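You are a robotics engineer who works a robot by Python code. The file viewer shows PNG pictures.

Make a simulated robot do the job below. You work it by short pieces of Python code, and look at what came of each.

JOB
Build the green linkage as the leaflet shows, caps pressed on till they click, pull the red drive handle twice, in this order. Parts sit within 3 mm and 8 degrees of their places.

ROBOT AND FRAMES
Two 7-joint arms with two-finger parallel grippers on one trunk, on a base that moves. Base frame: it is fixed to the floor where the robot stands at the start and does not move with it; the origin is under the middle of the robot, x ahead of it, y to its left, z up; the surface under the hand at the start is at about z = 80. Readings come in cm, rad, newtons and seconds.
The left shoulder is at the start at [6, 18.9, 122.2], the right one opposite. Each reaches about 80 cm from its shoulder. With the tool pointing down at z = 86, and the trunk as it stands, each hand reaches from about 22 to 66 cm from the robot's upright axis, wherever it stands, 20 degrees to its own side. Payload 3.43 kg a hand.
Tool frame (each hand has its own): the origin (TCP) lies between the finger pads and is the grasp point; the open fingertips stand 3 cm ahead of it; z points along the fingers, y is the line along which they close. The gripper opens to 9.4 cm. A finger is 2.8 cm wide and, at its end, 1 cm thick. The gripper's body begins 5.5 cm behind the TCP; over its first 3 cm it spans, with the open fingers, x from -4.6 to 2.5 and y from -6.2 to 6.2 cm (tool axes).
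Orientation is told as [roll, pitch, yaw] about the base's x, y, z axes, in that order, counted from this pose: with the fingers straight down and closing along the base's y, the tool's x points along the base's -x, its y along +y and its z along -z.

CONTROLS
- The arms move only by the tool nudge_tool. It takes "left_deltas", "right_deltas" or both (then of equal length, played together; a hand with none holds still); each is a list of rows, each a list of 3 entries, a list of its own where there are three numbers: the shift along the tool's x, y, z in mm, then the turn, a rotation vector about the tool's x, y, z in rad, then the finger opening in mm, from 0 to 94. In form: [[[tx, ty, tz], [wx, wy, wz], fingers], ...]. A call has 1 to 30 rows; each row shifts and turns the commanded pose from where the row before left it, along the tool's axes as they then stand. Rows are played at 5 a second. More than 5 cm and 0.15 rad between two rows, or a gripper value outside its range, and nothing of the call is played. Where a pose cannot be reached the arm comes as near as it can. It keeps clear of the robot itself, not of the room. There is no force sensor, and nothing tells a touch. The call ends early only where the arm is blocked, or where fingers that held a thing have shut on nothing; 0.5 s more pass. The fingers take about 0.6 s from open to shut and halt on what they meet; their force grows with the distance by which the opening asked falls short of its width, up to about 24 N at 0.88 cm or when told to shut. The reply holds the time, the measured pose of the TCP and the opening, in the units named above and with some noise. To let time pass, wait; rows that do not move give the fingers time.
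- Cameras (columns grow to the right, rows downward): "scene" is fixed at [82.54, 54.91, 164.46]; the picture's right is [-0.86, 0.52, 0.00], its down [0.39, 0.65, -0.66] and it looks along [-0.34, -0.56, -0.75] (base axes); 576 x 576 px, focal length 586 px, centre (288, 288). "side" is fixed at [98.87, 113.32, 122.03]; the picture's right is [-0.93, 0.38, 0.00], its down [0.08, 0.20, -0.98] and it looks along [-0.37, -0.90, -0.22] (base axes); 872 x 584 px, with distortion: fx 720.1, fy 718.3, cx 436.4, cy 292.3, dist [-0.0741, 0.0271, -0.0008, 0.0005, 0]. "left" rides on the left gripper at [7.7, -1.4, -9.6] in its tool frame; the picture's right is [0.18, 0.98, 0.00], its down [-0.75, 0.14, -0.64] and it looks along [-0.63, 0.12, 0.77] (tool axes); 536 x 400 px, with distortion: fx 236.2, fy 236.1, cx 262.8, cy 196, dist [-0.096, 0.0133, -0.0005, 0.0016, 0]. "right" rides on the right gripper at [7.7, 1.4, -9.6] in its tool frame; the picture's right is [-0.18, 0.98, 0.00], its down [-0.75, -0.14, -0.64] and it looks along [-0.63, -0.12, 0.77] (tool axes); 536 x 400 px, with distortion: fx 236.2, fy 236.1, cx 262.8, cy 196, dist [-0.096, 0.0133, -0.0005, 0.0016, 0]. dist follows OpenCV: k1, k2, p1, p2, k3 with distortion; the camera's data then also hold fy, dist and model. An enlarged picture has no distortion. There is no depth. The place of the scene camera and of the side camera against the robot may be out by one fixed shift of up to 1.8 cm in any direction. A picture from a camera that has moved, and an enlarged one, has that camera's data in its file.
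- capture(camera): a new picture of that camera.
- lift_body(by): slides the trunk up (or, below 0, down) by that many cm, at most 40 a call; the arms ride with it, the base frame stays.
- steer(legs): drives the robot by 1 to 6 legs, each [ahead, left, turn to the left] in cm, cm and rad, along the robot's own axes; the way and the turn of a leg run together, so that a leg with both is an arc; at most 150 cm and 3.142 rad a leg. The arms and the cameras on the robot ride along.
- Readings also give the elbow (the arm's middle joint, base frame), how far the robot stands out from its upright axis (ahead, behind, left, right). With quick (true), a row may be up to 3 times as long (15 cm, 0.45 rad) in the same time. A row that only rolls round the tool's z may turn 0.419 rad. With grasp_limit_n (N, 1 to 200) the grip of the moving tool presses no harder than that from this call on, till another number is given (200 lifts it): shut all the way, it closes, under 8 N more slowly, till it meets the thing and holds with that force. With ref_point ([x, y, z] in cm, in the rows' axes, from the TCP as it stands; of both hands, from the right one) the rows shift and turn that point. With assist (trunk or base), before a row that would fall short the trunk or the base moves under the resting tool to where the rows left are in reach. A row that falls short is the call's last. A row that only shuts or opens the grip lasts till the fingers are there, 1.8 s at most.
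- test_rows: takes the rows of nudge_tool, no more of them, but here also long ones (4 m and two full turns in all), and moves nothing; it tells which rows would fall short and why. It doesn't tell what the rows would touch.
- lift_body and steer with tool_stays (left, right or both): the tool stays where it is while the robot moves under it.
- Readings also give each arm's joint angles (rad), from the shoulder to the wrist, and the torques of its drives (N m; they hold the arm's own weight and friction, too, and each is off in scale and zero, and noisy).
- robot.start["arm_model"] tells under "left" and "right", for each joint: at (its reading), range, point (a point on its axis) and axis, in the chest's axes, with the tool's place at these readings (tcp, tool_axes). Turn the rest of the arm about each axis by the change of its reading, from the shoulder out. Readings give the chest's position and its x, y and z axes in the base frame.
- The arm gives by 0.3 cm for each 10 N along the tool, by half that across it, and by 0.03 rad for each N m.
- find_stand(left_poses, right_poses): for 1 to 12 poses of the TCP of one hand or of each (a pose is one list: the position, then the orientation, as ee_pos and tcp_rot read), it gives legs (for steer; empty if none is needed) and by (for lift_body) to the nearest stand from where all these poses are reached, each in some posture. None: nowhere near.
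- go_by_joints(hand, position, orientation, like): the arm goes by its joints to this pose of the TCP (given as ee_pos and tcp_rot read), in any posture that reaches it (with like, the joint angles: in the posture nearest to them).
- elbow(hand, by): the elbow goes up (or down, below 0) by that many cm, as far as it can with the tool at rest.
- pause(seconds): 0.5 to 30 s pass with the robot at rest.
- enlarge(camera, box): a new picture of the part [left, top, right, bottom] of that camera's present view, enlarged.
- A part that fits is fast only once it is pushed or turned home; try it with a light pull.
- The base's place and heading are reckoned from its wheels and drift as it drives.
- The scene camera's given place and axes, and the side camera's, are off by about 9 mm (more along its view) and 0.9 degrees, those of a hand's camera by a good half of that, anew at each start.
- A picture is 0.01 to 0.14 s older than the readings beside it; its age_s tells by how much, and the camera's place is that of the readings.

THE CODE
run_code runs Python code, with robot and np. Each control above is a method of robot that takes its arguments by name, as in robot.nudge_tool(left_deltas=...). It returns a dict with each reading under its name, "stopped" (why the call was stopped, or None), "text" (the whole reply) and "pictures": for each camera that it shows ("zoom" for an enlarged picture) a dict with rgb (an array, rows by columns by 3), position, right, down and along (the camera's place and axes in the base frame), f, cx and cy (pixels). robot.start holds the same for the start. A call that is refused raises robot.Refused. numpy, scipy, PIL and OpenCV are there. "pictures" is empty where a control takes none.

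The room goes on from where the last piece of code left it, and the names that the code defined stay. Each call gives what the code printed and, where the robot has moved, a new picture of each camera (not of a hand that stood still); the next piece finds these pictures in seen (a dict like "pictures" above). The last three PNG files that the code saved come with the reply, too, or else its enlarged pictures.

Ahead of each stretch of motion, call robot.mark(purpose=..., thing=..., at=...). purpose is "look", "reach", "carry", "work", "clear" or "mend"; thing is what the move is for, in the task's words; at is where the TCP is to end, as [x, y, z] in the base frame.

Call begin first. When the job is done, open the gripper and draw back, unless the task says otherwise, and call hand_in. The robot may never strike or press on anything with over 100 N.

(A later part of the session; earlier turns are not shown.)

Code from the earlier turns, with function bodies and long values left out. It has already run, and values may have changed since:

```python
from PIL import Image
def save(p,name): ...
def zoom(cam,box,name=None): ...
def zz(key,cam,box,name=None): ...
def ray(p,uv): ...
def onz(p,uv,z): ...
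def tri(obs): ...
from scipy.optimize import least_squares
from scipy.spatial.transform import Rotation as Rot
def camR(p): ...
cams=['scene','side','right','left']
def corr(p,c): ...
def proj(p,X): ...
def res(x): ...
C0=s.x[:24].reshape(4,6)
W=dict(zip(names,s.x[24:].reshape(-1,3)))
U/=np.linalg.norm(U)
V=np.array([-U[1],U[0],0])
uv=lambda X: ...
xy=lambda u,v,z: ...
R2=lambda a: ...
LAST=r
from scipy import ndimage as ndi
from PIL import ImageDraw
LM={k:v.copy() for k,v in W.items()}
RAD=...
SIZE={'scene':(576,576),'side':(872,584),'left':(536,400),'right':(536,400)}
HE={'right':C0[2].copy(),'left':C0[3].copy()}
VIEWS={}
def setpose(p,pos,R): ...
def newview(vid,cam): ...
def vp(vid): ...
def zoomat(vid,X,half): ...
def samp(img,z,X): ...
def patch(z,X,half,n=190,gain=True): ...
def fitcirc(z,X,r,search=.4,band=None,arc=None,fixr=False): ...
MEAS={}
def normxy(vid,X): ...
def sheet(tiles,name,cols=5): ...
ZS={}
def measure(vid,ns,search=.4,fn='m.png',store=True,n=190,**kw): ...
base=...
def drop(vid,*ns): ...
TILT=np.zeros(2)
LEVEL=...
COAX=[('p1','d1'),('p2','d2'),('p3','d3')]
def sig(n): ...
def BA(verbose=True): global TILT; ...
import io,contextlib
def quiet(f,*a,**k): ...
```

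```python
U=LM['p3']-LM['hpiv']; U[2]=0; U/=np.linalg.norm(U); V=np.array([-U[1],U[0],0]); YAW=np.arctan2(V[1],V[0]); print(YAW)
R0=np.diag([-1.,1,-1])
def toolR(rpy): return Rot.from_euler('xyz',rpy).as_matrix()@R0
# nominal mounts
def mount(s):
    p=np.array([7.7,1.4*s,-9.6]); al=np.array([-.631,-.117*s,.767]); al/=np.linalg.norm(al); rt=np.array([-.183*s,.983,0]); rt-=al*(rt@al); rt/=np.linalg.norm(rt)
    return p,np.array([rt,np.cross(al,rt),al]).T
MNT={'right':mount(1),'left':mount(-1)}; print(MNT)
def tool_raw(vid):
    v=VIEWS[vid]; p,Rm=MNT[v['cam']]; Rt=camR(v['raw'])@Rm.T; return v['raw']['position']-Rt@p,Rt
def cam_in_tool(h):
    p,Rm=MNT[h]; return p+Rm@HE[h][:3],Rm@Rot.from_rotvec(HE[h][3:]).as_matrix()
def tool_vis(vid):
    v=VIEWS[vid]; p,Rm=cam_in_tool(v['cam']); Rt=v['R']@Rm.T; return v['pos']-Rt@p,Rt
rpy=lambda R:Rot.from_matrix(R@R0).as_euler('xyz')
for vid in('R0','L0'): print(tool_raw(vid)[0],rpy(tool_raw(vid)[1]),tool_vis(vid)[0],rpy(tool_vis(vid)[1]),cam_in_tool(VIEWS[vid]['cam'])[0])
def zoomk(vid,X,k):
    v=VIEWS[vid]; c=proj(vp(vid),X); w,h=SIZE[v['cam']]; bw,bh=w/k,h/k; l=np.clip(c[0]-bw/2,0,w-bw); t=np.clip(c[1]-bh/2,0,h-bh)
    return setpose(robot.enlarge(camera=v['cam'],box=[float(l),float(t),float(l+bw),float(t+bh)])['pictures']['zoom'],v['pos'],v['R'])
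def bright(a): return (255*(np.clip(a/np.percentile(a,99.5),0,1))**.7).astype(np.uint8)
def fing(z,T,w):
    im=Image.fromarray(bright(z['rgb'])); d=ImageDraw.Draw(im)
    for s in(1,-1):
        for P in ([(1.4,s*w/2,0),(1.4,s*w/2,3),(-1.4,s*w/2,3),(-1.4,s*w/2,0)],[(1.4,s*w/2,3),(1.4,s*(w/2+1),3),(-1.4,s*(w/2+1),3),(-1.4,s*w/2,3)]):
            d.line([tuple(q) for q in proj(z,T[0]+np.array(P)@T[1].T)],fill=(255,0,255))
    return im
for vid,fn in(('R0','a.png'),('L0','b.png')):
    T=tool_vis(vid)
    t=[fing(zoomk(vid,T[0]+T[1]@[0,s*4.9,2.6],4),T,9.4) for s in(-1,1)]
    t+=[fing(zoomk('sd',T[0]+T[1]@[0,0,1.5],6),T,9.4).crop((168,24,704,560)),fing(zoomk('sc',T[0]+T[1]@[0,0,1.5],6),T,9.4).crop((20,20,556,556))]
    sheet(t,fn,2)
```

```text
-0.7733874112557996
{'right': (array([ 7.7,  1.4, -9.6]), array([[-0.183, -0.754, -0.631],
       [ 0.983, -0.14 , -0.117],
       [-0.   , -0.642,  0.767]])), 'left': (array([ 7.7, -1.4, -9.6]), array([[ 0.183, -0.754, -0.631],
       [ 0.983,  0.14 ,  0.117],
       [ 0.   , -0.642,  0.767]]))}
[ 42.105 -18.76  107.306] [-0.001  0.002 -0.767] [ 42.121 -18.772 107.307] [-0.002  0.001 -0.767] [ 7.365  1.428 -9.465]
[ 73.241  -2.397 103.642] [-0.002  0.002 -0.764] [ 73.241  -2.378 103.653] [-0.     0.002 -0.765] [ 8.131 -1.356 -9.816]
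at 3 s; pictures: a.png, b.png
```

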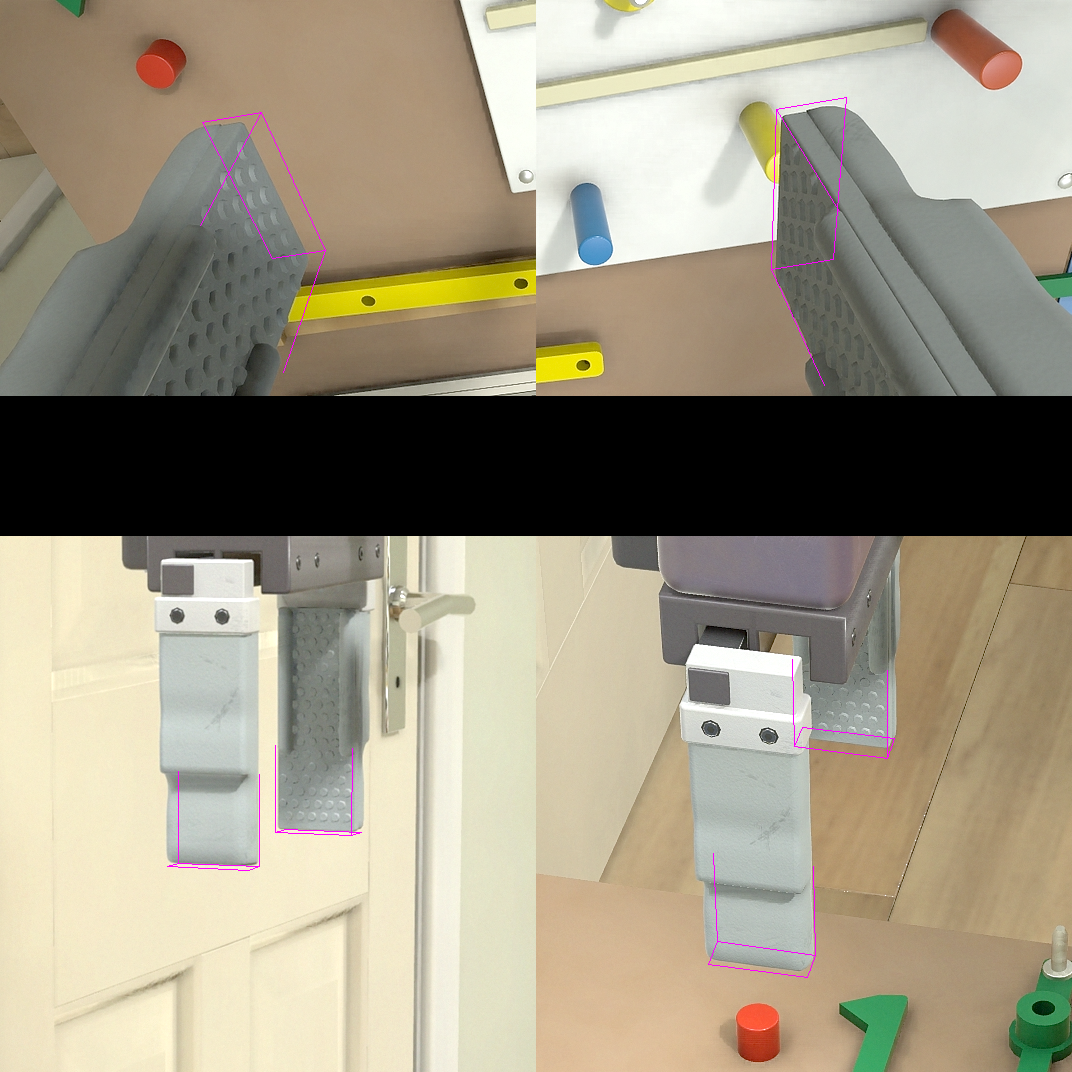

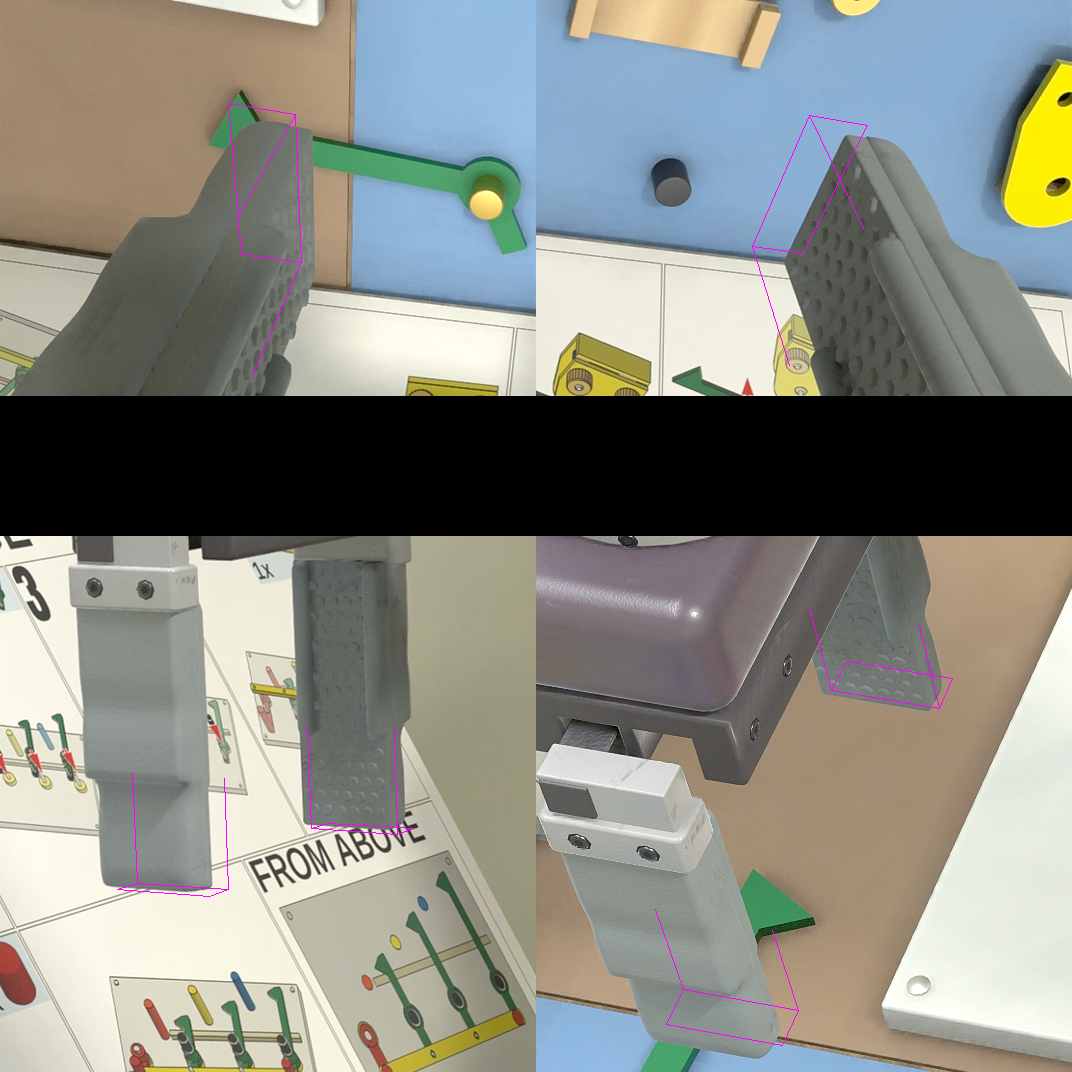

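```python
AM=robot.start['arm_model']
def fk(h,q):
    m=AM[h]; R=np.eye(3); t=np.zeros(3); ax=[];pt=[]
    for i in range(7):
        a=R@np.array(m['axis'][i]); a/=np.linalg.norm(a); p=R@np.array(m['point'][i])+t; ax.append(a);pt.append(p)
        Ri=Rot.from_rotvec(a*(q[i]-m['at'][i])).as_matrix(); R=Ri@R; t=Ri@(t-p)+p
    return R@np.array(m['tcp'])+t,R@np.array(m['tool_axes']).T,np.array(ax),np.array(pt)
CH=np.array(LAST['chest position']); CR=np.array(LAST['chest axes']).T
def jac(h,q):
    p,R,ax,pt=fk(h,q); return np.r_[CR@np.cross(ax,p-pt).T,CR@ax.T]
def ik(h,P,Rt,q0):
    q=np.array(q0,float); rg=np.array(AM[h]['range'])
    for it in range(100):
        p,R,_,_=fk(h,q); e=np.r_[P-(CH+CR@p),20*Rot.from_matrix(Rt@(CR@R).T).as_rotvec()]
        J=jac(h,q); J[3:]*=20; dq=J.T@np.linalg.solve(J@J.T+1e-1*np.eye(6),e); q=np.clip(q+dq*min(1,.15/(np.abs(dq).max()+1e-9)),rg[:,0],rg[:,1])
        if np.abs(e).max()<1e-3: break
    return q,np.abs(e).max()
for h in('left','right'): print(CH+CR@fk(h,LAST[h+'_joint angles'])[0],LAST[h+'_ee_pos'])
FOBS=[]
def addf(hv,ov,z,pts):
    for sx,sy,u,v in pts: FOBS.append((hv,ov,sx,sy,np.array([(u+.5-z['cx'])/z['f'],(v+.5-z['cy'])/z['f'],1.])))
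pk={'R0':([(1,-1,243,121),(-1,-1,308,260)],[(1,1,246,114),(-1,1,242,272)],[(-1,-1,279,829),(1,-1,355,831)],[(1,-1,890,747)]),
    'L0':([(1,-1,312,128),(-1,-1,314,281)],[(1,1,311,135),(-1,1,251,262)],[(-1,-1,305,826),(1,-1,391,830)],[(-1,-1,822,695),(1,-1,932,712)])}
for vid in pk:
    T=tool_vis(vid)
    for s,pp in zip((-1,1),pk[vid][:2]): addf(vid,vid,zoomk(vid,T[0]+T[1]@[0,s*4.9,2.6],4),pp)
    addf(vid,'sd',zoomk('sd',T[0]+T[1]@[0,0,1.5],6),[(a,b,u+168,v-536+24) for a,b,u,v in pk[vid][2]])
    addf(vid,'sc',zoomk('sc',T[0]+T[1]@[0,0,1.5],6),[(a,b,u-536+20,v-536+20) for a,b,u,v in pk[vid][3]])
KE={'right':np.zeros(10),'left':np.zeros(10)}; FG=np.array([1.4,4.72,3.])
HS=['right','left']
def kerr(h,q):
    d=jac(h,q)@KE[h][:7]; d[:3]+=KE[h][7:]; return d
def BA(verbose=True):
    global TILT,FG
    vs=[v for v in VIEWS if any(k[0]==v for k in MEAS)]; ls=sorted({k[1] for k in MEAS}); ks=list(MEAS)
    vi=np.array([vs.index(k[0]) for k in ks]); li=np.array([ls.index(k[1]) for k in ks])
    m=np.array([MEAS[k] for k in ks]); sg=np.array([sig(k[1])*(1.5 if k[0] in('sc','sd') else 1) for k in ks])
    Rr=np.array([camR(VIEWS[v]['raw']) for v in vs]); Pr=np.array([VIEWS[v]['raw']['position'] for v in vs])
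    L0=np.array([LM[l] for l in ls]); dist=np.linalg.norm(L0[li]-Pr[vi],axis=1)
    v0=np.array([np.r_[(VIEWS[v]['pos']-Pr[i])@Rr[i],Rot.from_matrix(Rr[i].T@VIEWS[v]['R']).as_rotvec()] for i,v in enumerate(vs)])
    hi=np.array([{'right':0,'left':1}.get(VIEWS[v]['cam'],-1) for v in vs]); H=np.where(hi>=0)[0]; hh=hi[H]
    lo=np.array([VIEWS[vs[i]].get('loose',1) for i in H])
    Js=np.array([jac(HS[hi[i]],VIEWS[vs[i]]['read'][HS[hi[i]]+'_joint angles']) for i in H])
    TP=np.array([tool_raw(vs[i])[0] for i in H]); TR=np.array([tool_raw(vs[i])[1] for i in H])
    MP=np.array([MNT[h][0] for h in HS]); MR=np.array([MNT[h][1] for h in HS])
    N=37
    def un(x): return x[:12].reshape(2,6),x[12:14],x[14:34].reshape(2,10),x[34:37],x[N:N+6*len(vs)].reshape(-1,6),x[N+6*len(vs):].reshape(-1,3)
    mv=lambda A,b:np.einsum('nij,nj->ni',A,b); tr=lambda A:A.transpose(0,2,1)
    def poses(c): return Pr+mv(Rr,c[:,:3]),Rr@Rot.from_rotvec(c[:,3:]).as_matrix()
    md=np.c_[m,np.ones(len(m))]; md/=np.linalg.norm(md,axis=1)[:,None]
    fh=np.array([list(H).index(vs.index(o[0])) for o in FOBS]); fo=np.array([vs.index(o[1]) for o in FOBS]); fs=np.array([[o[2],o[3],1] for o in FOBS]); fd=np.array([o[4]/np.linalg.norm(o[4]) for o in FOBS])
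    def pres(he,ke,P,R):
        cp=MP+mv(MR,he[:,:3]); cR=MR@Rot.from_rotvec(he[:,3:]).as_matrix()
        Rt=R[H]@tr(cR[hh]); Pt=P[H]-mv(Rt,cp[hh])
        d=np.c_[Pt-TP-ke[hh,7:],Rot.from_matrix(Rt@tr(TR)).as_rotvec()]-mv(Js,ke[hh,:7])
        return d,Pt,Rt
    def f(x):
        he,tl,ke,fg,c,L=un(x); P,R=poses(c)
        Y=mv(tr(R[vi]),L[li]-P[vi]); Y/=np.linalg.norm(Y,axis=1)[:,None]
        r=[((Y-md)*(dist/sg)[:,None]).ravel(),(he/([.35]*3+[.006]*3)).ravel(),tl/.002,((L-L0)/10).ravel(),(ke/([.004]*7+[.25]*3)).ravel(),(fg-[1.4,4.72,3])/[.04,.08,.005]]
        d,Pt,Rt=pres(he,ke,P,R)
        r.append((d/([.07]*3+[.002]*3)/lo[:,None]).ravel()); r.append((c[hi<0]/([3]*3+[.03]*3)).ravel())
        Y=mv(tr(R[fo]),Pt[fh]+mv(Rt[fh],fs*fg)-P[fo]); r.append((np.cross(Y,fd)/.06).ravel())
        for g in LEVEL:
            ii=[ls.index(n) for n in g if n in ls]
            if len(ii)>1: zs=L[ii,2]-L[ii,:2]@tl; r.append((zs-zs.mean())/.015)
        for a,b in COAX:
            if a in ls and b in ls: r.append((L[ls.index(a),:2]-L[ls.index(b),:2])/.008)
        return np.concatenate(r)
    s=least_squares(f,np.r_[HE['right'],HE['left'],TILT,KE['right'],KE['left'],FG,v0.ravel(),L0.ravel()],x_scale='jac',max_nfev=15,ftol=1e-5)
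    s=least_squares(f,s.x,loss='soft_l1',f_scale=2,x_scale='jac',max_nfev=25,ftol=1e-5)
    he,TILT,ke,FG,c,L=un(s.x); P,R=poses(c); HE['right'],HE['left']=he.copy(); KE['right'],KE['left']=ke.copy()
    for i,v in enumerate(vs): VIEWS[v]['pos'],VIEWS[v]['R']=P[i],R[i]
    for i,l in enumerate(ls): LM[l]=L[i].copy()
    e=np.linalg.norm(s.fun[:3*len(ks)].reshape(-1,3),axis=1)*sg
    sd=np.sqrt(np.diag(np.linalg.inv(s.jac.T@s.jac)))[:12].reshape(2,6)
    print('BA rms cm %.3f'%np.sqrt((e**2).mean()),'bad',[(ks[i],round(e[i],2)) for i in np.where(e>.07)[0]])
    print('cam in tool',cam_in_tool('right')[0],cam_in_tool('left')[0],'rot',he[:,3:].ravel(),'sd',sd[:,:3].ravel(),'tilt',TILT,'FG',FG)
    if verbose:
        d=pres(he,ke,P,R)[0]
        for j,i in list(enumerate(H))[-6:]: print(' ',vs[i],'pose res uvz',uv(d[j,:3]),uv(d[j,3:]),'vis-raw',uv(tool_vis(vs[i])[0]-TP[j]))
BA(); print(KE)
for n in('Shub','Mhub','Lhub','p1','p2','p3','bc1'): print(n,uv(LM[n]))
t=[]
for vid,n in(('L0','Shub'),('R0','Mhub'),('R0','Lhub'),('R0','hpiv'),('sc','Shub'),('sc','Mhub')):
    X=LM[n]-[0,0,1.0]; t.append(Image.fromarray(patch(zoomat(vid,X,5),X,5,400)))
sheet(t,'a.png',3)
save(bright(zoomk('sd',LM['Shub'],12)['rgb']),'b.png'); save(bright(zoomk('sd',LM['hpiv']-V*4,9)['rgb']),'c.png')
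```

```text
[ 73.015  -2.262 103.762] [73.06, -2.21, 103.76]
[ 42.149 -18.739 107.265] [42.18, -18.75, 107.2]
BA rms cm 0.008 bad []
cam in tool [ 7.275  1.529 -9.159] [ 8.124 -1.818 -9.481] rot [-0.003  0.001 -0.001 -0.002  0.005  0.005] sd [0.062 0.069 0.123 0.063 0.074 0.125] tilt [-0.001 -0.   ] FG [1.39  4.823 3.   ]
  R0 pose res uvz [ 0.002  0.003 -0.003] [ 0. -0.  0.] vis-raw [ 0.026  0.094 -0.01 ]
  L0 pose res uvz [-0.004 -0.006  0.003] [ 0.     0.001 -0.   ] vis-raw [-0.09  -0.031  0.086]
{'right': array([-0.   , -0.   , -0.   , -0.001, -0.001, -0.001, -0.   ,  0.009, -0.049, -0.033]), 'left': array([ 0.   , -0.001, -0.   , -0.   , -0.003, -0.   , -0.   , -0.018,  0.083,  0.036])}
Shub [-47.974  50.008  81.462]
Mhub [-1.665 45.862 81.502]
Lhub [ 6.099 40.064 81.505]
p1 [-29.222  46.405  84.299]
p2 [-21.178  46.42   84.308]
p3 [-13.135  46.43   84.319]
bc1 [-56.563  45.37   81.321]
at 3 s; pictures: a.png, b.png, c.png
```

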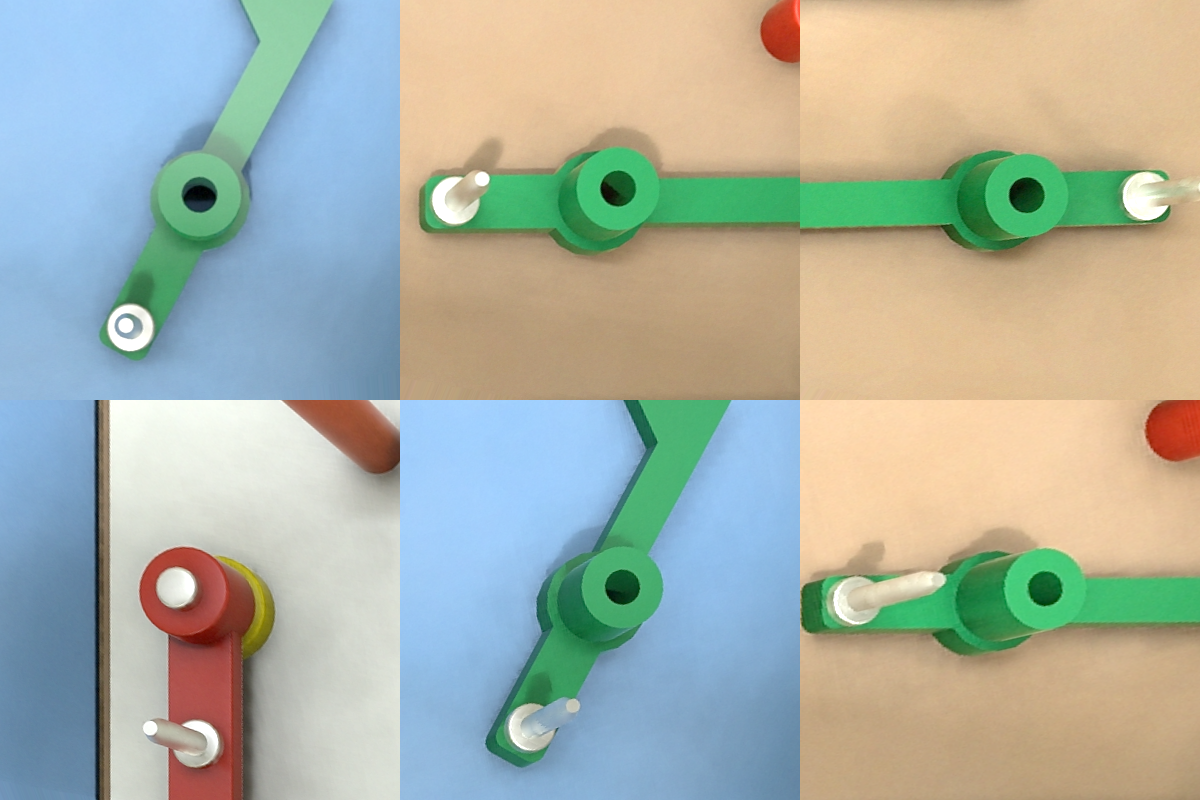

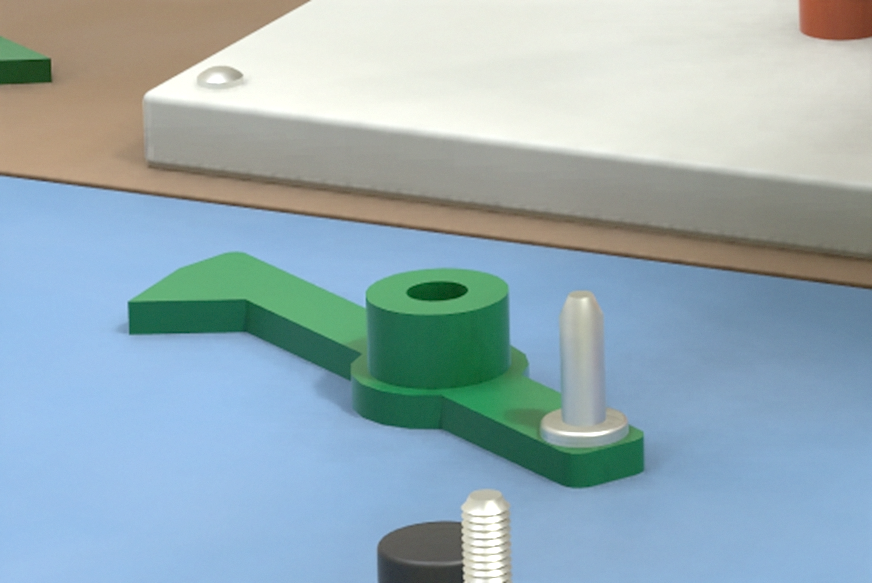

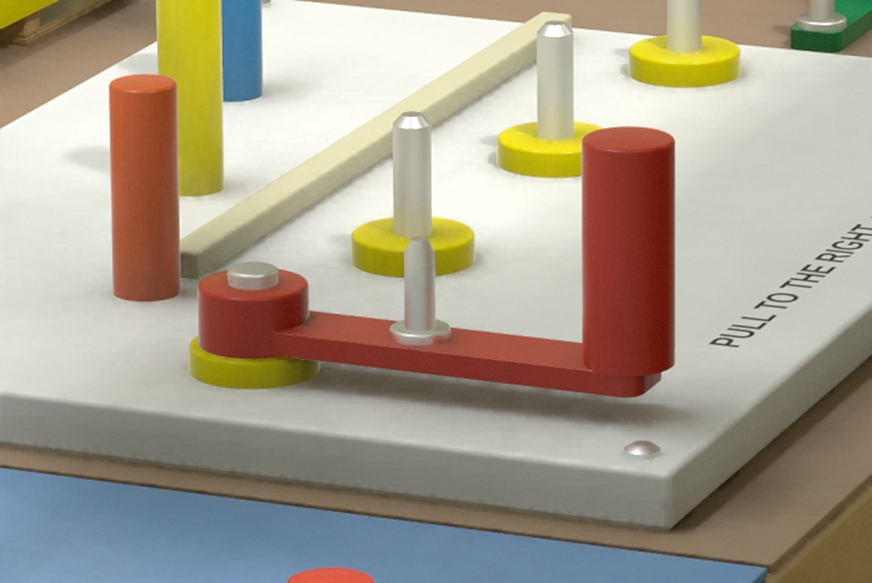

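```python
for k in RAD: RAD[k]*=.985
Zv=np.array([0,0,1.])
dirv=lambda deg:np.cos(np.radians(deg))*U+np.sin(np.radians(deg))*V
for n,a in(('S',241.5),('M',180),('L',2)): LM[n+'pin']=LM[n+'hub']+3.6*dirv(a)+.9*Zv; RAD[n+'pin']=.17
LM['hpin']=np.r_[(LM['hpiv']-3.6*V)[:2],84.25]; RAD['hpin']=.17
measure('L0',['Spin'],.15,'/tmp/x.png'); measure('R0',['Spin','Mpin','Lpin','hpin'],.15,'/tmp/x.png'); measure('sc',['Spin','Mpin','Lpin','hpin'],.15,'/tmp/x.png')
BA(False)
ang=lambda d:np.degrees(np.arctan2(d@V,d@U))
for n in'SML': d=LM[n+'pin']-LM[n+'hub']; print(n,uv(d),ang(d),np.linalg.norm(d[:2]))
print(uv(LM['hpin']-LM['hpiv']))
def Ryaw(deg): return toolR([0,0,YAW+np.radians(deg)])   # 0: camera toward the robot
CUR={'left':tool_vis('L0'),'right':tool_vis('R0')}; GR={'left':94.,'right':94.}
def plan(h,pts,Rg=None,grip=None,vmax=4.2,n=None,rad=4.,rspan=(0,1),gspan=(0,.8),nmin=2):
    P,R=CUR[h]; Rg=R if Rg is None else Rg; grip=GR[h] if grip is None else grip
    pts=[P]+[np.array(p,float) for p in pts]; C=[pts[0]]
    for a,b,c in zip(pts,pts[1:],pts[2:]):
        la,lc=np.linalg.norm(a-b),np.linalg.norm(c-b); p=b+(a-b)/la*min(rad,la*.5); q=b+(c-b)/lc*min(rad,lc*.5)
        C+=[(1-t)**2*p+2*t*(1-t)*b+t*t*q for t in np.linspace(0,1,12)]
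    C=np.array(C+[pts[-1]]); s=np.r_[0,np.cumsum(np.linalg.norm(np.diff(C,axis=0),axis=1)+1e-9)]
    rv=Rot.from_matrix(R.T@Rg).as_rotvec()
    N=n or nmin
    while True:
        t=(np.arange(N)+.5)/N; w=np.minimum(1,np.minimum(t,1-t)/.28); f=np.cumsum(w)/w.sum()
        fr=np.clip((f-rspan[0])/(rspan[1]-rspan[0]),0,1)
        if np.diff(np.r_[0,f]).max()*s[-1]<=vmax and np.diff(np.r_[0,fr]).max()*np.linalg.norm(rv)<=.148: break
        N+=1
    rows=[];p0,r0=P,R
    for a,b in zip(f,fr):
        p=np.array([np.interp(a*s[-1],s,C[:,i]) for i in range(3)]); r=R@Rot.from_rotvec(rv*b).as_matrix()
        g=GR[h]+(grip-GR[h])*np.clip((a-gspan[0])/(gspan[1]-gspan[0]),0,1)
        rows.append([(10*r0.T@(p-p0)).tolist(),Rot.from_matrix(r0.T@r).as_rotvec().tolist(),float(g)]); p0,r0=p,r
    return rows
def play(left=None,right=None,**kw):
    global LAST
    a={}
    n=max(len(left or []),len(right or []))
    for h,rows in(('left',left),('right',right)):
        if rows: a[h+'_deltas']=rows+[[[0,0,0],[0,0,0],rows[-1][2]]]*(n-len(rows))
    LAST=robot.nudge_tool(**a,**kw)
    for h,rows in(('left',left),('right',right)):
        if rows:
            P,R=CUR[h]
            for t,w,g in rows: P=P+R@np.array(t)/10; R=R@Rot.from_rotvec(w).as_matrix()
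            CUR[h]=(P,R); GR[h]=g
            print(h,'n',len(rows),'aim',uv(P),'read',uv(np.array(LAST[h+'_ee_pos'])),'rot',LAST[h+'_tcp_rot'],'grip',LAST[h+'_gripper_width'],'tq',LAST[h+'_joint torques'])
    print('t',LAST['time_s'],'stopped',LAST['stopped'],'chest',LAST['chest position'])
    if LAST['stopped']: print(LAST['text'])
    return LAST
aS=ang(LM['Spin']-LM['Shub'])+90; aM=ang(LM['Mpin']-LM['Mhub'])+90; aL=ang(LM['Lpin']-LM['Lhub'])+90
pS=LM['Shub']+Zv*(3+2.5); pM=LM['Mhub']+Zv*(3+2.5)
rr=plan('right',[pM+Zv*4,pM],Ryaw(aM),40); rl=plan('left',[pS+Zv*4,pS],Ryaw(aS),40,n=len(rr))
print(robot.test_rows(left_deltas=rl,right_deltas=rr)['text'])
robot.mark(purpose='reach',thing='short and middle green levers',at=pS.tolist())
r=play(rl,rr)
```

```text
L0 Spin d_uv [-0.003 -0.027] r 0.170 e 0.002
R0 Spin d_uv [-0.012 -0.021] r 0.168 e 0.004
R0 Mpin d_uv [-0.035 -0.022] r 0.168 e 0.004
R0 Lpin d_uv [ 0.024 -0.031] r 0.167 e 0.005
R0 hpin d_uv [ 0.046 -0.039] r 0.165 e 0.002
sc Spin d_uv [-0.016 -0.032] r 0.165 e 0.004
sc Mpin d_uv [-0.02  -0.028] r 0.175 e 0.005
sc Lpin d_uv [ 0.018 -0.028] r 0.171 e 0.007
sc hpin d_uv [-0.029 -0.05 ] r 0.169 e 0.007
BA rms cm 0.008 bad []
cam in tool [ 7.273  1.528 -9.157] [ 8.118 -1.814 -9.476] rot [-0.003  0.001 -0.001 -0.001  0.005  0.005] sd [0.062 0.069 0.122 0.063 0.074 0.125] tilt [-0.001 -0.   ] FG [1.39  4.822 3.   ]
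S [-1.725 -3.188  0.899] -118.41989305401454 3.6246667767098337
M [-3.641 -0.03   0.922] -179.52030821489137 3.641517605149
L [3.626 0.097 0.892] 1.5304478829216914 3.62752339594741
[ 0.012 -3.629  1.046]
every row is in reach
left n 15 aim [-47.967  50.003  86.972] read [-47.787  49.707  87.06 ] rot [0.005, 0.002, -1.269] grip 3.99 tq [-0.45, -12.03, -5.71, -0.71, 0.05, 0.16, 0.11]
right n 15 aim [-1.672 45.861 87.013] read [-1.737 45.583 86.9  ] rot [-0.001, 0.006, -2.333] grip 4.0 tq [0.22, -11.53, -8.04, -1.71, 0.05, 0.03, -0.19]
t 7.1 stopped None chest [28.67, 13.25, 122.17]
at 7 s; pictures: scene, right, left, side, x.png
```

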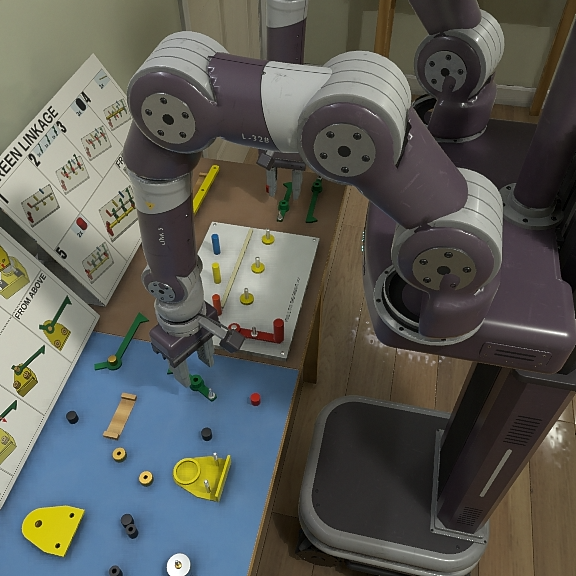

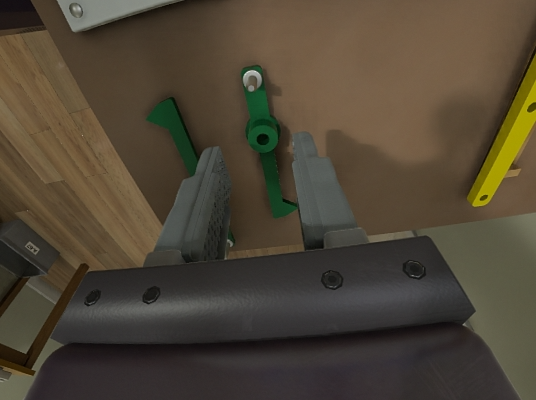

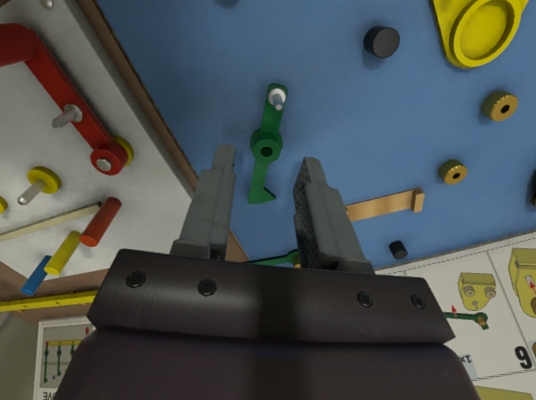

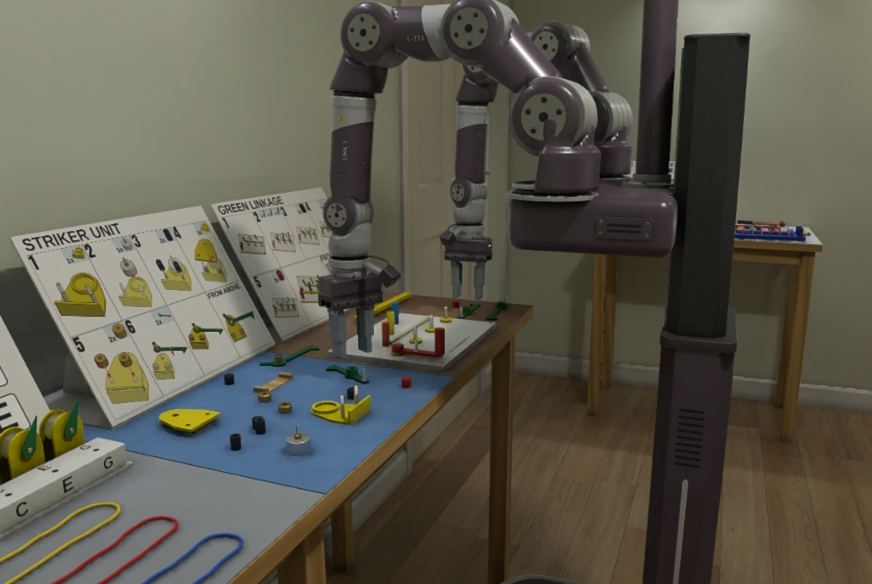

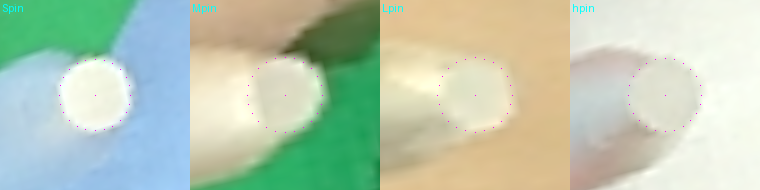

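```python
newview('R1','right');newview('L1','left')
measure('R1',['Mhub','Mpin','bh2','bh3','scA'],.3,'a.png')
measure('L1',['Shub','Spin','bc1','bc2','nut1','nut2','hpiv','hpin','p1','d1','ora','yel','blue'],.3,'b.png')
BA()
for h,v in(('right','R1'),('left','L1')):
    T=tool_vis(v); print(h,'vis',uv(T[0]),'aim',uv(CUR[h][0]),'fk',uv(CH+CR@fk(h,LAST[h+'_joint angles'])[0]),'rot err',uv(Rot.from_matrix(T[1]@CUR[h][1].T).as_rotvec()))
for n in('Shub','Mhub','Lhub','p1','p2','p3','bc1','d1'): print(n,uv(LM[n]))
```

```text
R1 Mhub d_uv [-0.097 -0.173] r 0.438 e 0.000
R1 Mpin d_uv [-0.113 -0.161] r 0.170 e 0.001
R1 bh2 d_uv [-0.08  -0.046] r 0.356 e 0.002
R1 bh3 d_uv [-0.017 -0.059] r 0.353 e 0.002
R1 scA d_uv [-0.187 -0.224] r 0.351 e 0.003
L1 Shub d_uv [ 0.248 -0.001] r 0.433 e 0.000
L1 Spin d_uv [ 0.249 -0.013] r 0.171 e 0.001
L1 bc1 d_uv [ 0.237 -0.033] r 0.779 e 0.007
L1 bc2 d_uv [ 0.207 -0.067] r 0.791 e 0.007
L1 nut1 d_uv [ 0.218 -0.048] r 0.330 e 0.002
L1 nut2 d_uv [ 0.211 -0.053] r 0.332 e 0.002
L1 hpiv d_uv [0.31  0.016] r 0.512 e 0.006
L1 hpin d_uv [0.333 0.014] r 0.168 e 0.001
L1 p1 d_uv [0.341 0.066] r 0.219 e 0.003
L1 d1 d_uv [0.35  0.058] r 1.295 e 0.006
L1 ora d_uv [0.328 0.07 ] r 0.689 e 0.007
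L1 yel d_uv [0.362 0.078] r 0.701 e 0.011
L1 blue d_uv [0.401 0.169] r 0.742 e 0.016
BA rms cm 0.008 bad []
cam in tool [ 7.234  1.534 -9.109] [ 8.087 -1.815 -9.422] rot [-0.002  0.    -0.002 -0.002  0.005  0.004] sd [0.052 0.047 0.066 0.055 0.059 0.069] tilt [-0.001 -0.001] FG [1.385 4.805 3.   ]
  R0 pose res uvz [-0.008 -0.004 -0.006] [-0. -0.  0.] vis-raw [-0.002  0.135  0.022]
  L0 pose res uvz [ 0.069 -0.025  0.018] [0.    0.001 0.   ] vis-raw [ 0.029 -0.086  0.116]
  R1 pose res uvz [0.011 0.01  0.004] [-0. -0. -0.] vis-raw [0.055 0.188 0.02 ]
  L1 pose res uvz [-0.073  0.016 -0.015] [ 0.  0. -0.] vis-raw [-0.108 -0.017  0.072]
right vis [-1.622 45.673 87.022] aim [-1.672 45.861 87.013] fk [-1.794 45.501 86.947] rot err [0.001 0.003 0.003]
left vis [-47.805  49.779  87.135] aim [-47.967  50.003  86.972] fk [-47.939  49.672  87.144] rot err [0.003 0.002 0.002]
Shub [-47.838  49.964  81.611]
Mhub [-1.77  45.901 81.674]
Lhub [ 5.962 40.147 81.679]
p1 [-29.184  46.412  84.43 ]
p2 [-21.179  46.434  84.447]
p3 [-13.178  46.455  84.461]
bc1 [-56.373  45.346  81.469]
d1 [-29.182  46.412  81.788]
at 7 s; pictures: a.png, b.png
```

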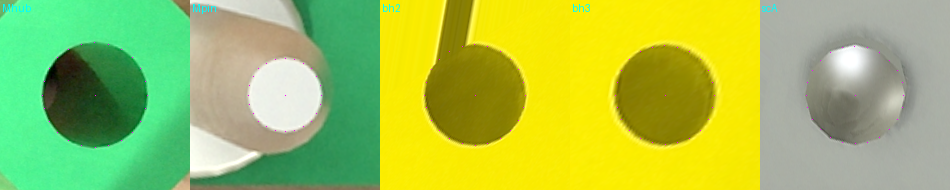

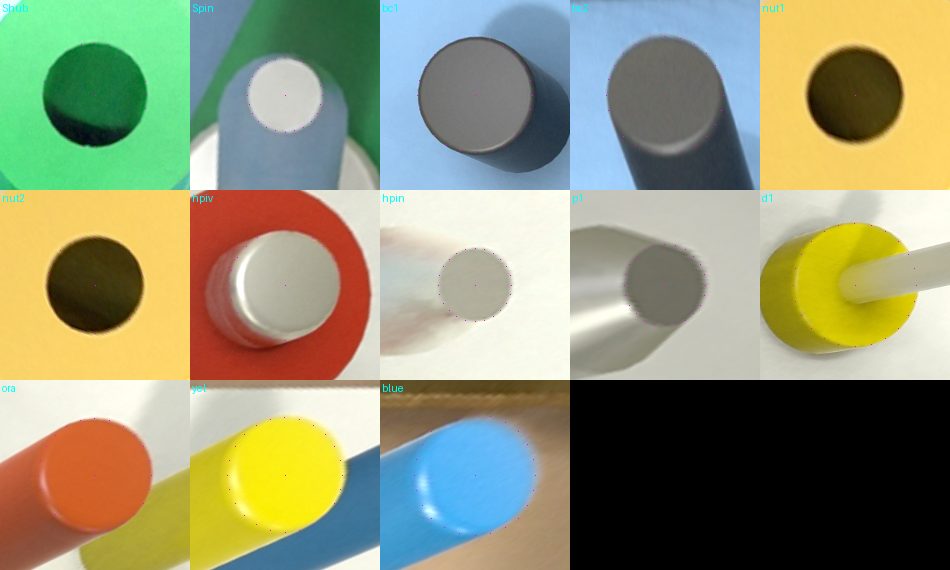

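```python
drop('R1','bh2'); drop('L1','blue')
def sync(vid): CUR[VIEWS[vid]['cam']]=tool_vis(vid)
sync('R1');sync('L1')
G=lambda g:[[[0,0,0],[0,0,0],float(g)]]
gS=LM['Shub']+Zv*2.12; gM=LM['Mhub']+Zv*2.12
robot.mark(purpose='reach',thing='short and middle green levers',at=gS.tolist())
r=play(plan('left',[gS],Ryaw(aS),30,n=5)+G(0),plan('right',[gM],Ryaw(aM),30,n=5)+G(0))
newview('R2','right');newview('L2','left')
measure('R2',['bh3'],.3,'m.png'); measure('L2',['bc1','bc2','nut1','nut2','hpiv','hpin','p1','ora'],.3,'m.png')
measure('R2',['Mhub','Mpin'],.3,'a.png',store=False)
measure('L2',['Shub','Spin'],.3,'b.png',store=False)
```

```text
left n 6 aim [-47.838  49.964  83.731] read [-47.857  49.736  83.6  ] rot [-0.004, 0.003, -1.269] grip 1.89 tq [-0.45, -12.81, -5.36, -0.42, 0.09, 0.14, 0.08]
right n 6 aim [-1.77  45.901 83.794] read [-1.954 45.748 83.72 ] rot [-0.004, -0.001, -2.344] grip 1.91 tq [0.34, -11.19, -7.7, -1.99, 0.05, 0.0, -0.25]
t 9.1 stopped None chest [28.62, 13.26, 121.79]
R2 bh3 d_uv [-0.087 -0.261] r 0.348 e 0.002
L2 bc1 d_uv [ 0.035 -0.007] r 0.772 e 0.006
L2 bc2 d_uv [-0.159 -0.338] r 0.822 e 0.015
L2 nut1 d_uv [ 0.055 -0.04 ] r 0.328 e 0.002
L2 hpiv d_uv [-0.081 -0.043] r 0.507 e 0.009
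L2 hpin d_uv [-0.08  -0.009] r 0.165 e 0.001
L2 ora d_uv [-0.163 -0.107] r 0.681 e 0.007
R2 Mhub d_uv [-0.024 -0.194] r 0.433 e 0.002
R2 Mpin d_uv [-0.014 -0.178] r 0.170 e 0.002
L2 Shub d_uv [ 0.097 -0.048] r 0.429 e 0.002
L2 Spin d_uv [ 0.102 -0.028] r 0.170 e 0.001
at 9 s; pictures: scene, right, left, side, m.png, a.png, b.png
```

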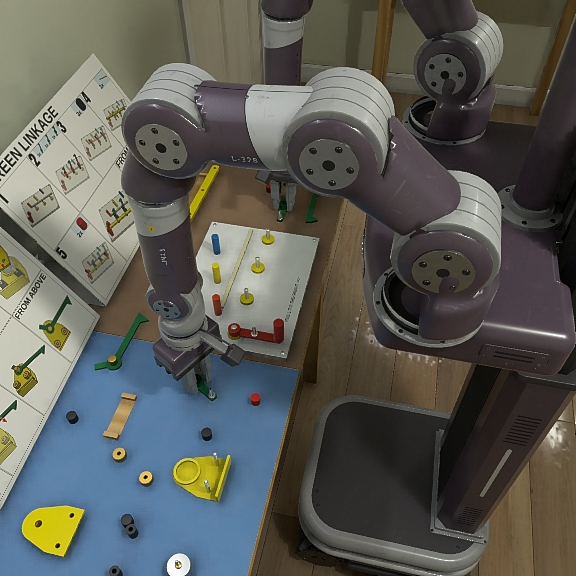

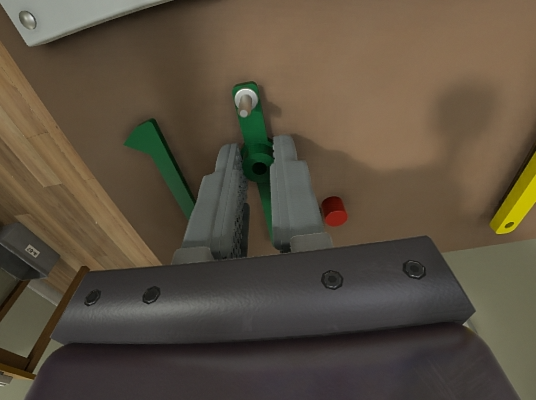

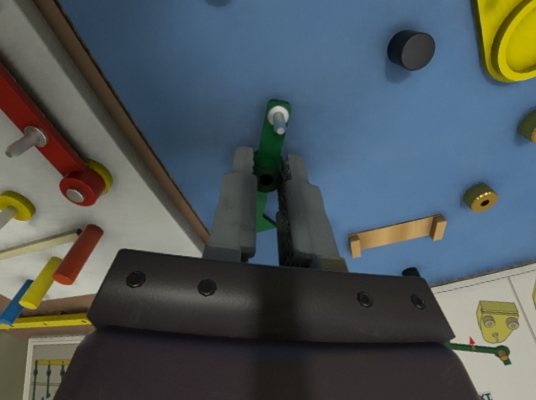

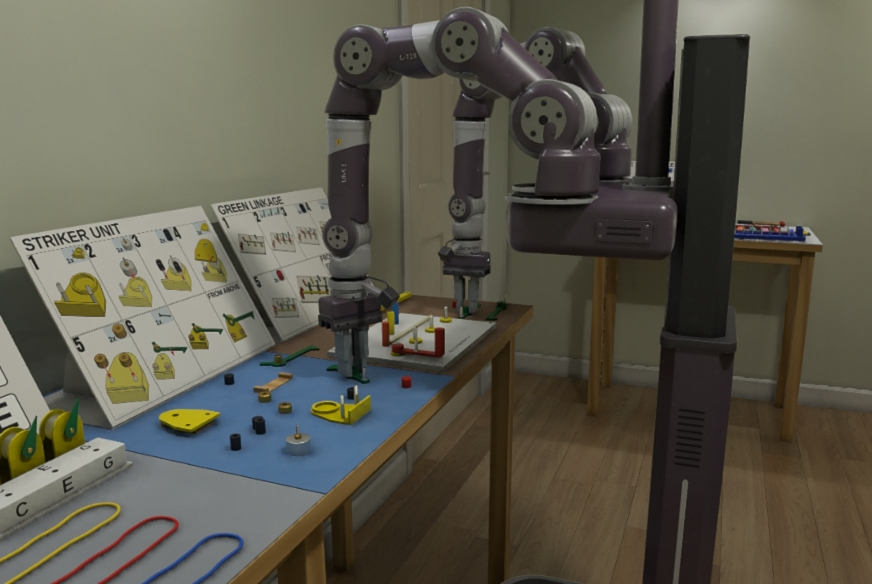

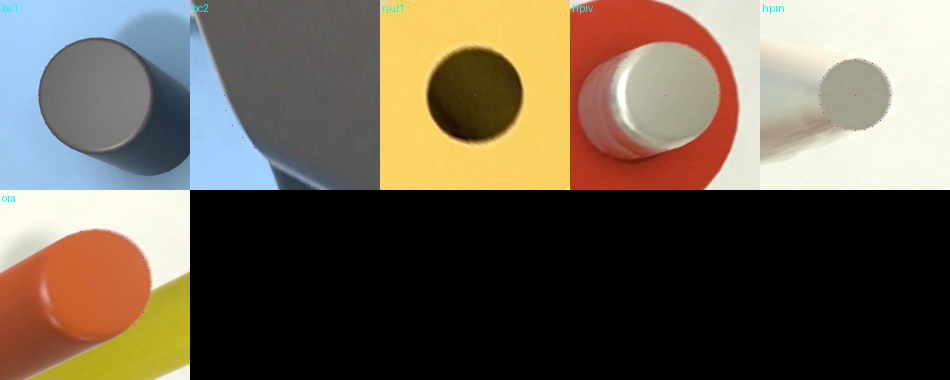

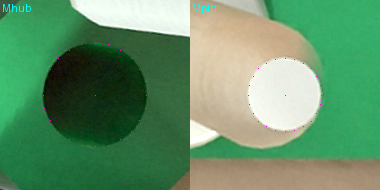

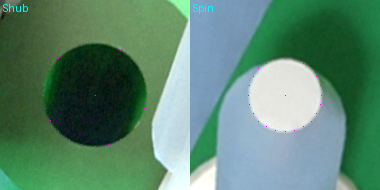

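```python
drop('L2','bc2')
RAD.update({k:.43 for k in('Shub','Mhub','Lhub')}); RAD.update({k:.168 for k in('Spin','Mpin','Lpin','hpin')}); RAD.update({k:.22 for k in('p1','p2','p3')})
measure('R2',['scA','rc1'],.3,'m.png'); BA()
HELD={}
def inhand(vid,ns,fn='h.png',search=.3,**kw):
    o=measure(vid,ns,search,fn,store=False,**kw); v=VIEWS[vid]; T=tool_vis(vid)
    HELD[v['cam']]={n:(o[n][0]-v['pos'])@v['R'] for n in o}
    for n in o: print(n,'in tool',(o[n][0]-T[0])@T[1])
    return o
def held_tool(h,n):
    p,R=cam_in_tool(h); return p+R@HELD[h][n]
inhand('R2',['Mhub','Mpin']); inhand('L2',['Shub','Spin'])
def retire(*ns):
    # the part moves from here on: keep its old sightings under a frozen name
    for n in ns:
        k=n+'_'
        while k in LM: k+='_'
        LM[k]=LM[n].copy(); RAD[k]=RAD[n]
        for (v,a) in list(MEAS):
            if a==n: MEAS[(v,k)]=MEAS.pop((v,a))
        for g in LEVEL:
            if n in g: g[g.index(n)]=k
retire('Shub','Spin','Mhub','Mpin')
sync('L2');sync('R2')
def lever_pose(h,n,pin,ztop):
    a,b=held_tool(h,n+'hub'),held_tool(h,n+'pin')
    want=ang(LM['hpin']-LM['hpiv']); R=Ryaw(want-ang(Ryaw(0)@(b-a)))
    return np.r_[LM[pin][:2],ztop]-R@a,R
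print(ang(LM['hpin']-LM['hpiv']),ang(LM['knob']-LM['hpiv']),ang(LM['p3']-LM['p1']),uv(2*LM['p1']-LM['p2']),uv(LM['hpiv']))
P,R=lever_pose('left','S','p1',LM['p1'][2]+1.6+.5)
c=CUR['left'][0]
robot.mark(purpose='carry',thing='short green lever',at=P.tolist())
r=play(plan('left',[np.r_[c[:2],91.3],np.r_[P[:2],91.3],P],R,vmax=3.5,rad=3))
```

```text
R2 scA d_uv [-0.085 -0.201] r 0.349 e 0.002
R2 rc1 d_uv [-0.045 -0.18 ] r 0.780 e 0.003
BA rms cm 0.008 bad []
cam in tool [ 7.227  1.524 -9.104] [ 8.091 -1.811 -9.408] rot [-0.002  0.001 -0.002 -0.002  0.005  0.004] sd [0.051 0.053 0.062 0.053 0.057 0.064] tilt [-0.001 -0.001] FG [1.384 4.801 3.   ]
  R0 pose res uvz [-0.005 -0.001 -0.004] [-0. -0.  0.] vis-raw [-0.015  0.129  0.022]
  L0 pose res uvz [ 0.067 -0.034  0.019] [-0.     0.001 -0.001] vis-raw [ 0.04  -0.097  0.125]
  R1 pose res uvz [0.004 0.016 0.017] [-0.  0.  0.] vis-raw [0.031 0.178 0.029]
  L1 pose res uvz [-0.076  0.005 -0.003] [ 0.001  0.001 -0.001] vis-raw [-0.098 -0.026  0.091]
  R2 pose res uvz [ 0.002 -0.011 -0.015] [ 0. -0. -0.] vis-raw [ 0.027  0.155 -0.003]
  L2 pose res uvz [ 0.007  0.017 -0.014] [-0.001 -0.001  0.002] vis-raw [-0.013 -0.008  0.079]
R2 Mhub d_uv [ 0.02  -0.021] r 0.432 e 0.002
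R2 Mpin d_uv [ 0.033 -0.015] r 0.169 e 0.002
Mhub in tool [-0.03  -0.002  2.137]
Mpin in tool [ 3.565 -0.018  1.223]
L2 Shub d_uv [ 0.09  -0.005] r 0.431 e 0.002
L2 Spin d_uv [ 0.086 -0.005] r 0.170 e 0.001
Shub in tool [-0.131 -0.009  2.1  ]
Spin in tool [ 3.476 -0.008  1.213]
-89.74907060048324 -89.78864901606975 0.13799767054601786 [-37.19   46.387  84.433] [-37.202  46.39   83.311]
left n 11 aim [-29.199  46.274  88.647] read [-29.238  46.182  88.53 ] rot [0.001, 0.004, -0.773] grip 0.0 tq [0.17, -12.16, -5.67, -1.05, -0.03, 0.07, 0.1]
t 11.8 stopped stopped in row 11 (left hand): the held thing left the tool; the commanded pose is now the measured one chest [28.5, 13.26, 121.75]
time_s: 11.8
left_ee_pos: [53.47, -11.34, 88.53]
left_tcp_rot: [0.001, 0.004, -0.773]
left_gripper_width: 0.0
left_joint angles: [-0.586, 0.747, 0.503, 1.719, 0.003, 0.175, 0.576]
left_joint torques: [0.17, -12.16, -5.67, -1.05, -0.03, 0.07, 0.1]
left_elbow: [51.6, -3.4, 135.06]
right_ee_pos: [34.11, -30.8, 83.78]
right_tcp_rot: [-0.004, -0.001, -2.344]
right_gripper_width: 1.91
right_joint angles: [0.304, 0.639, 0.927, 1.531, -0.068, 0.047, 1.34]
right_joint torques: [0.43, -10.77, -7.95, -1.7, 0.04, 0.02, -0.28]
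right_elbow: [32.08, -26.49, 130.94]
left joints allow a turn about the tool's z of: [3.491, -2.443]
trunk travel left (down, up): [-79.0, 20.0]
robot x, y, heading: [28.52, 13.42, -0.771]
stands out: [40.4, 26.3, 27.8, 32.9]
chest position: [28.5, 13.26, 121.75]
chest axes: [[0.7206, -0.6933, -0.0016], [0.6933, 0.7206, 0.0011], [0.0004, -0.0019, 1.0]]
stopped in row 11 (left hand): the held thing left the tool; the commanded pose is now the measured one
at 12 s; pictures: scene, left, side, m.png, h.png
```

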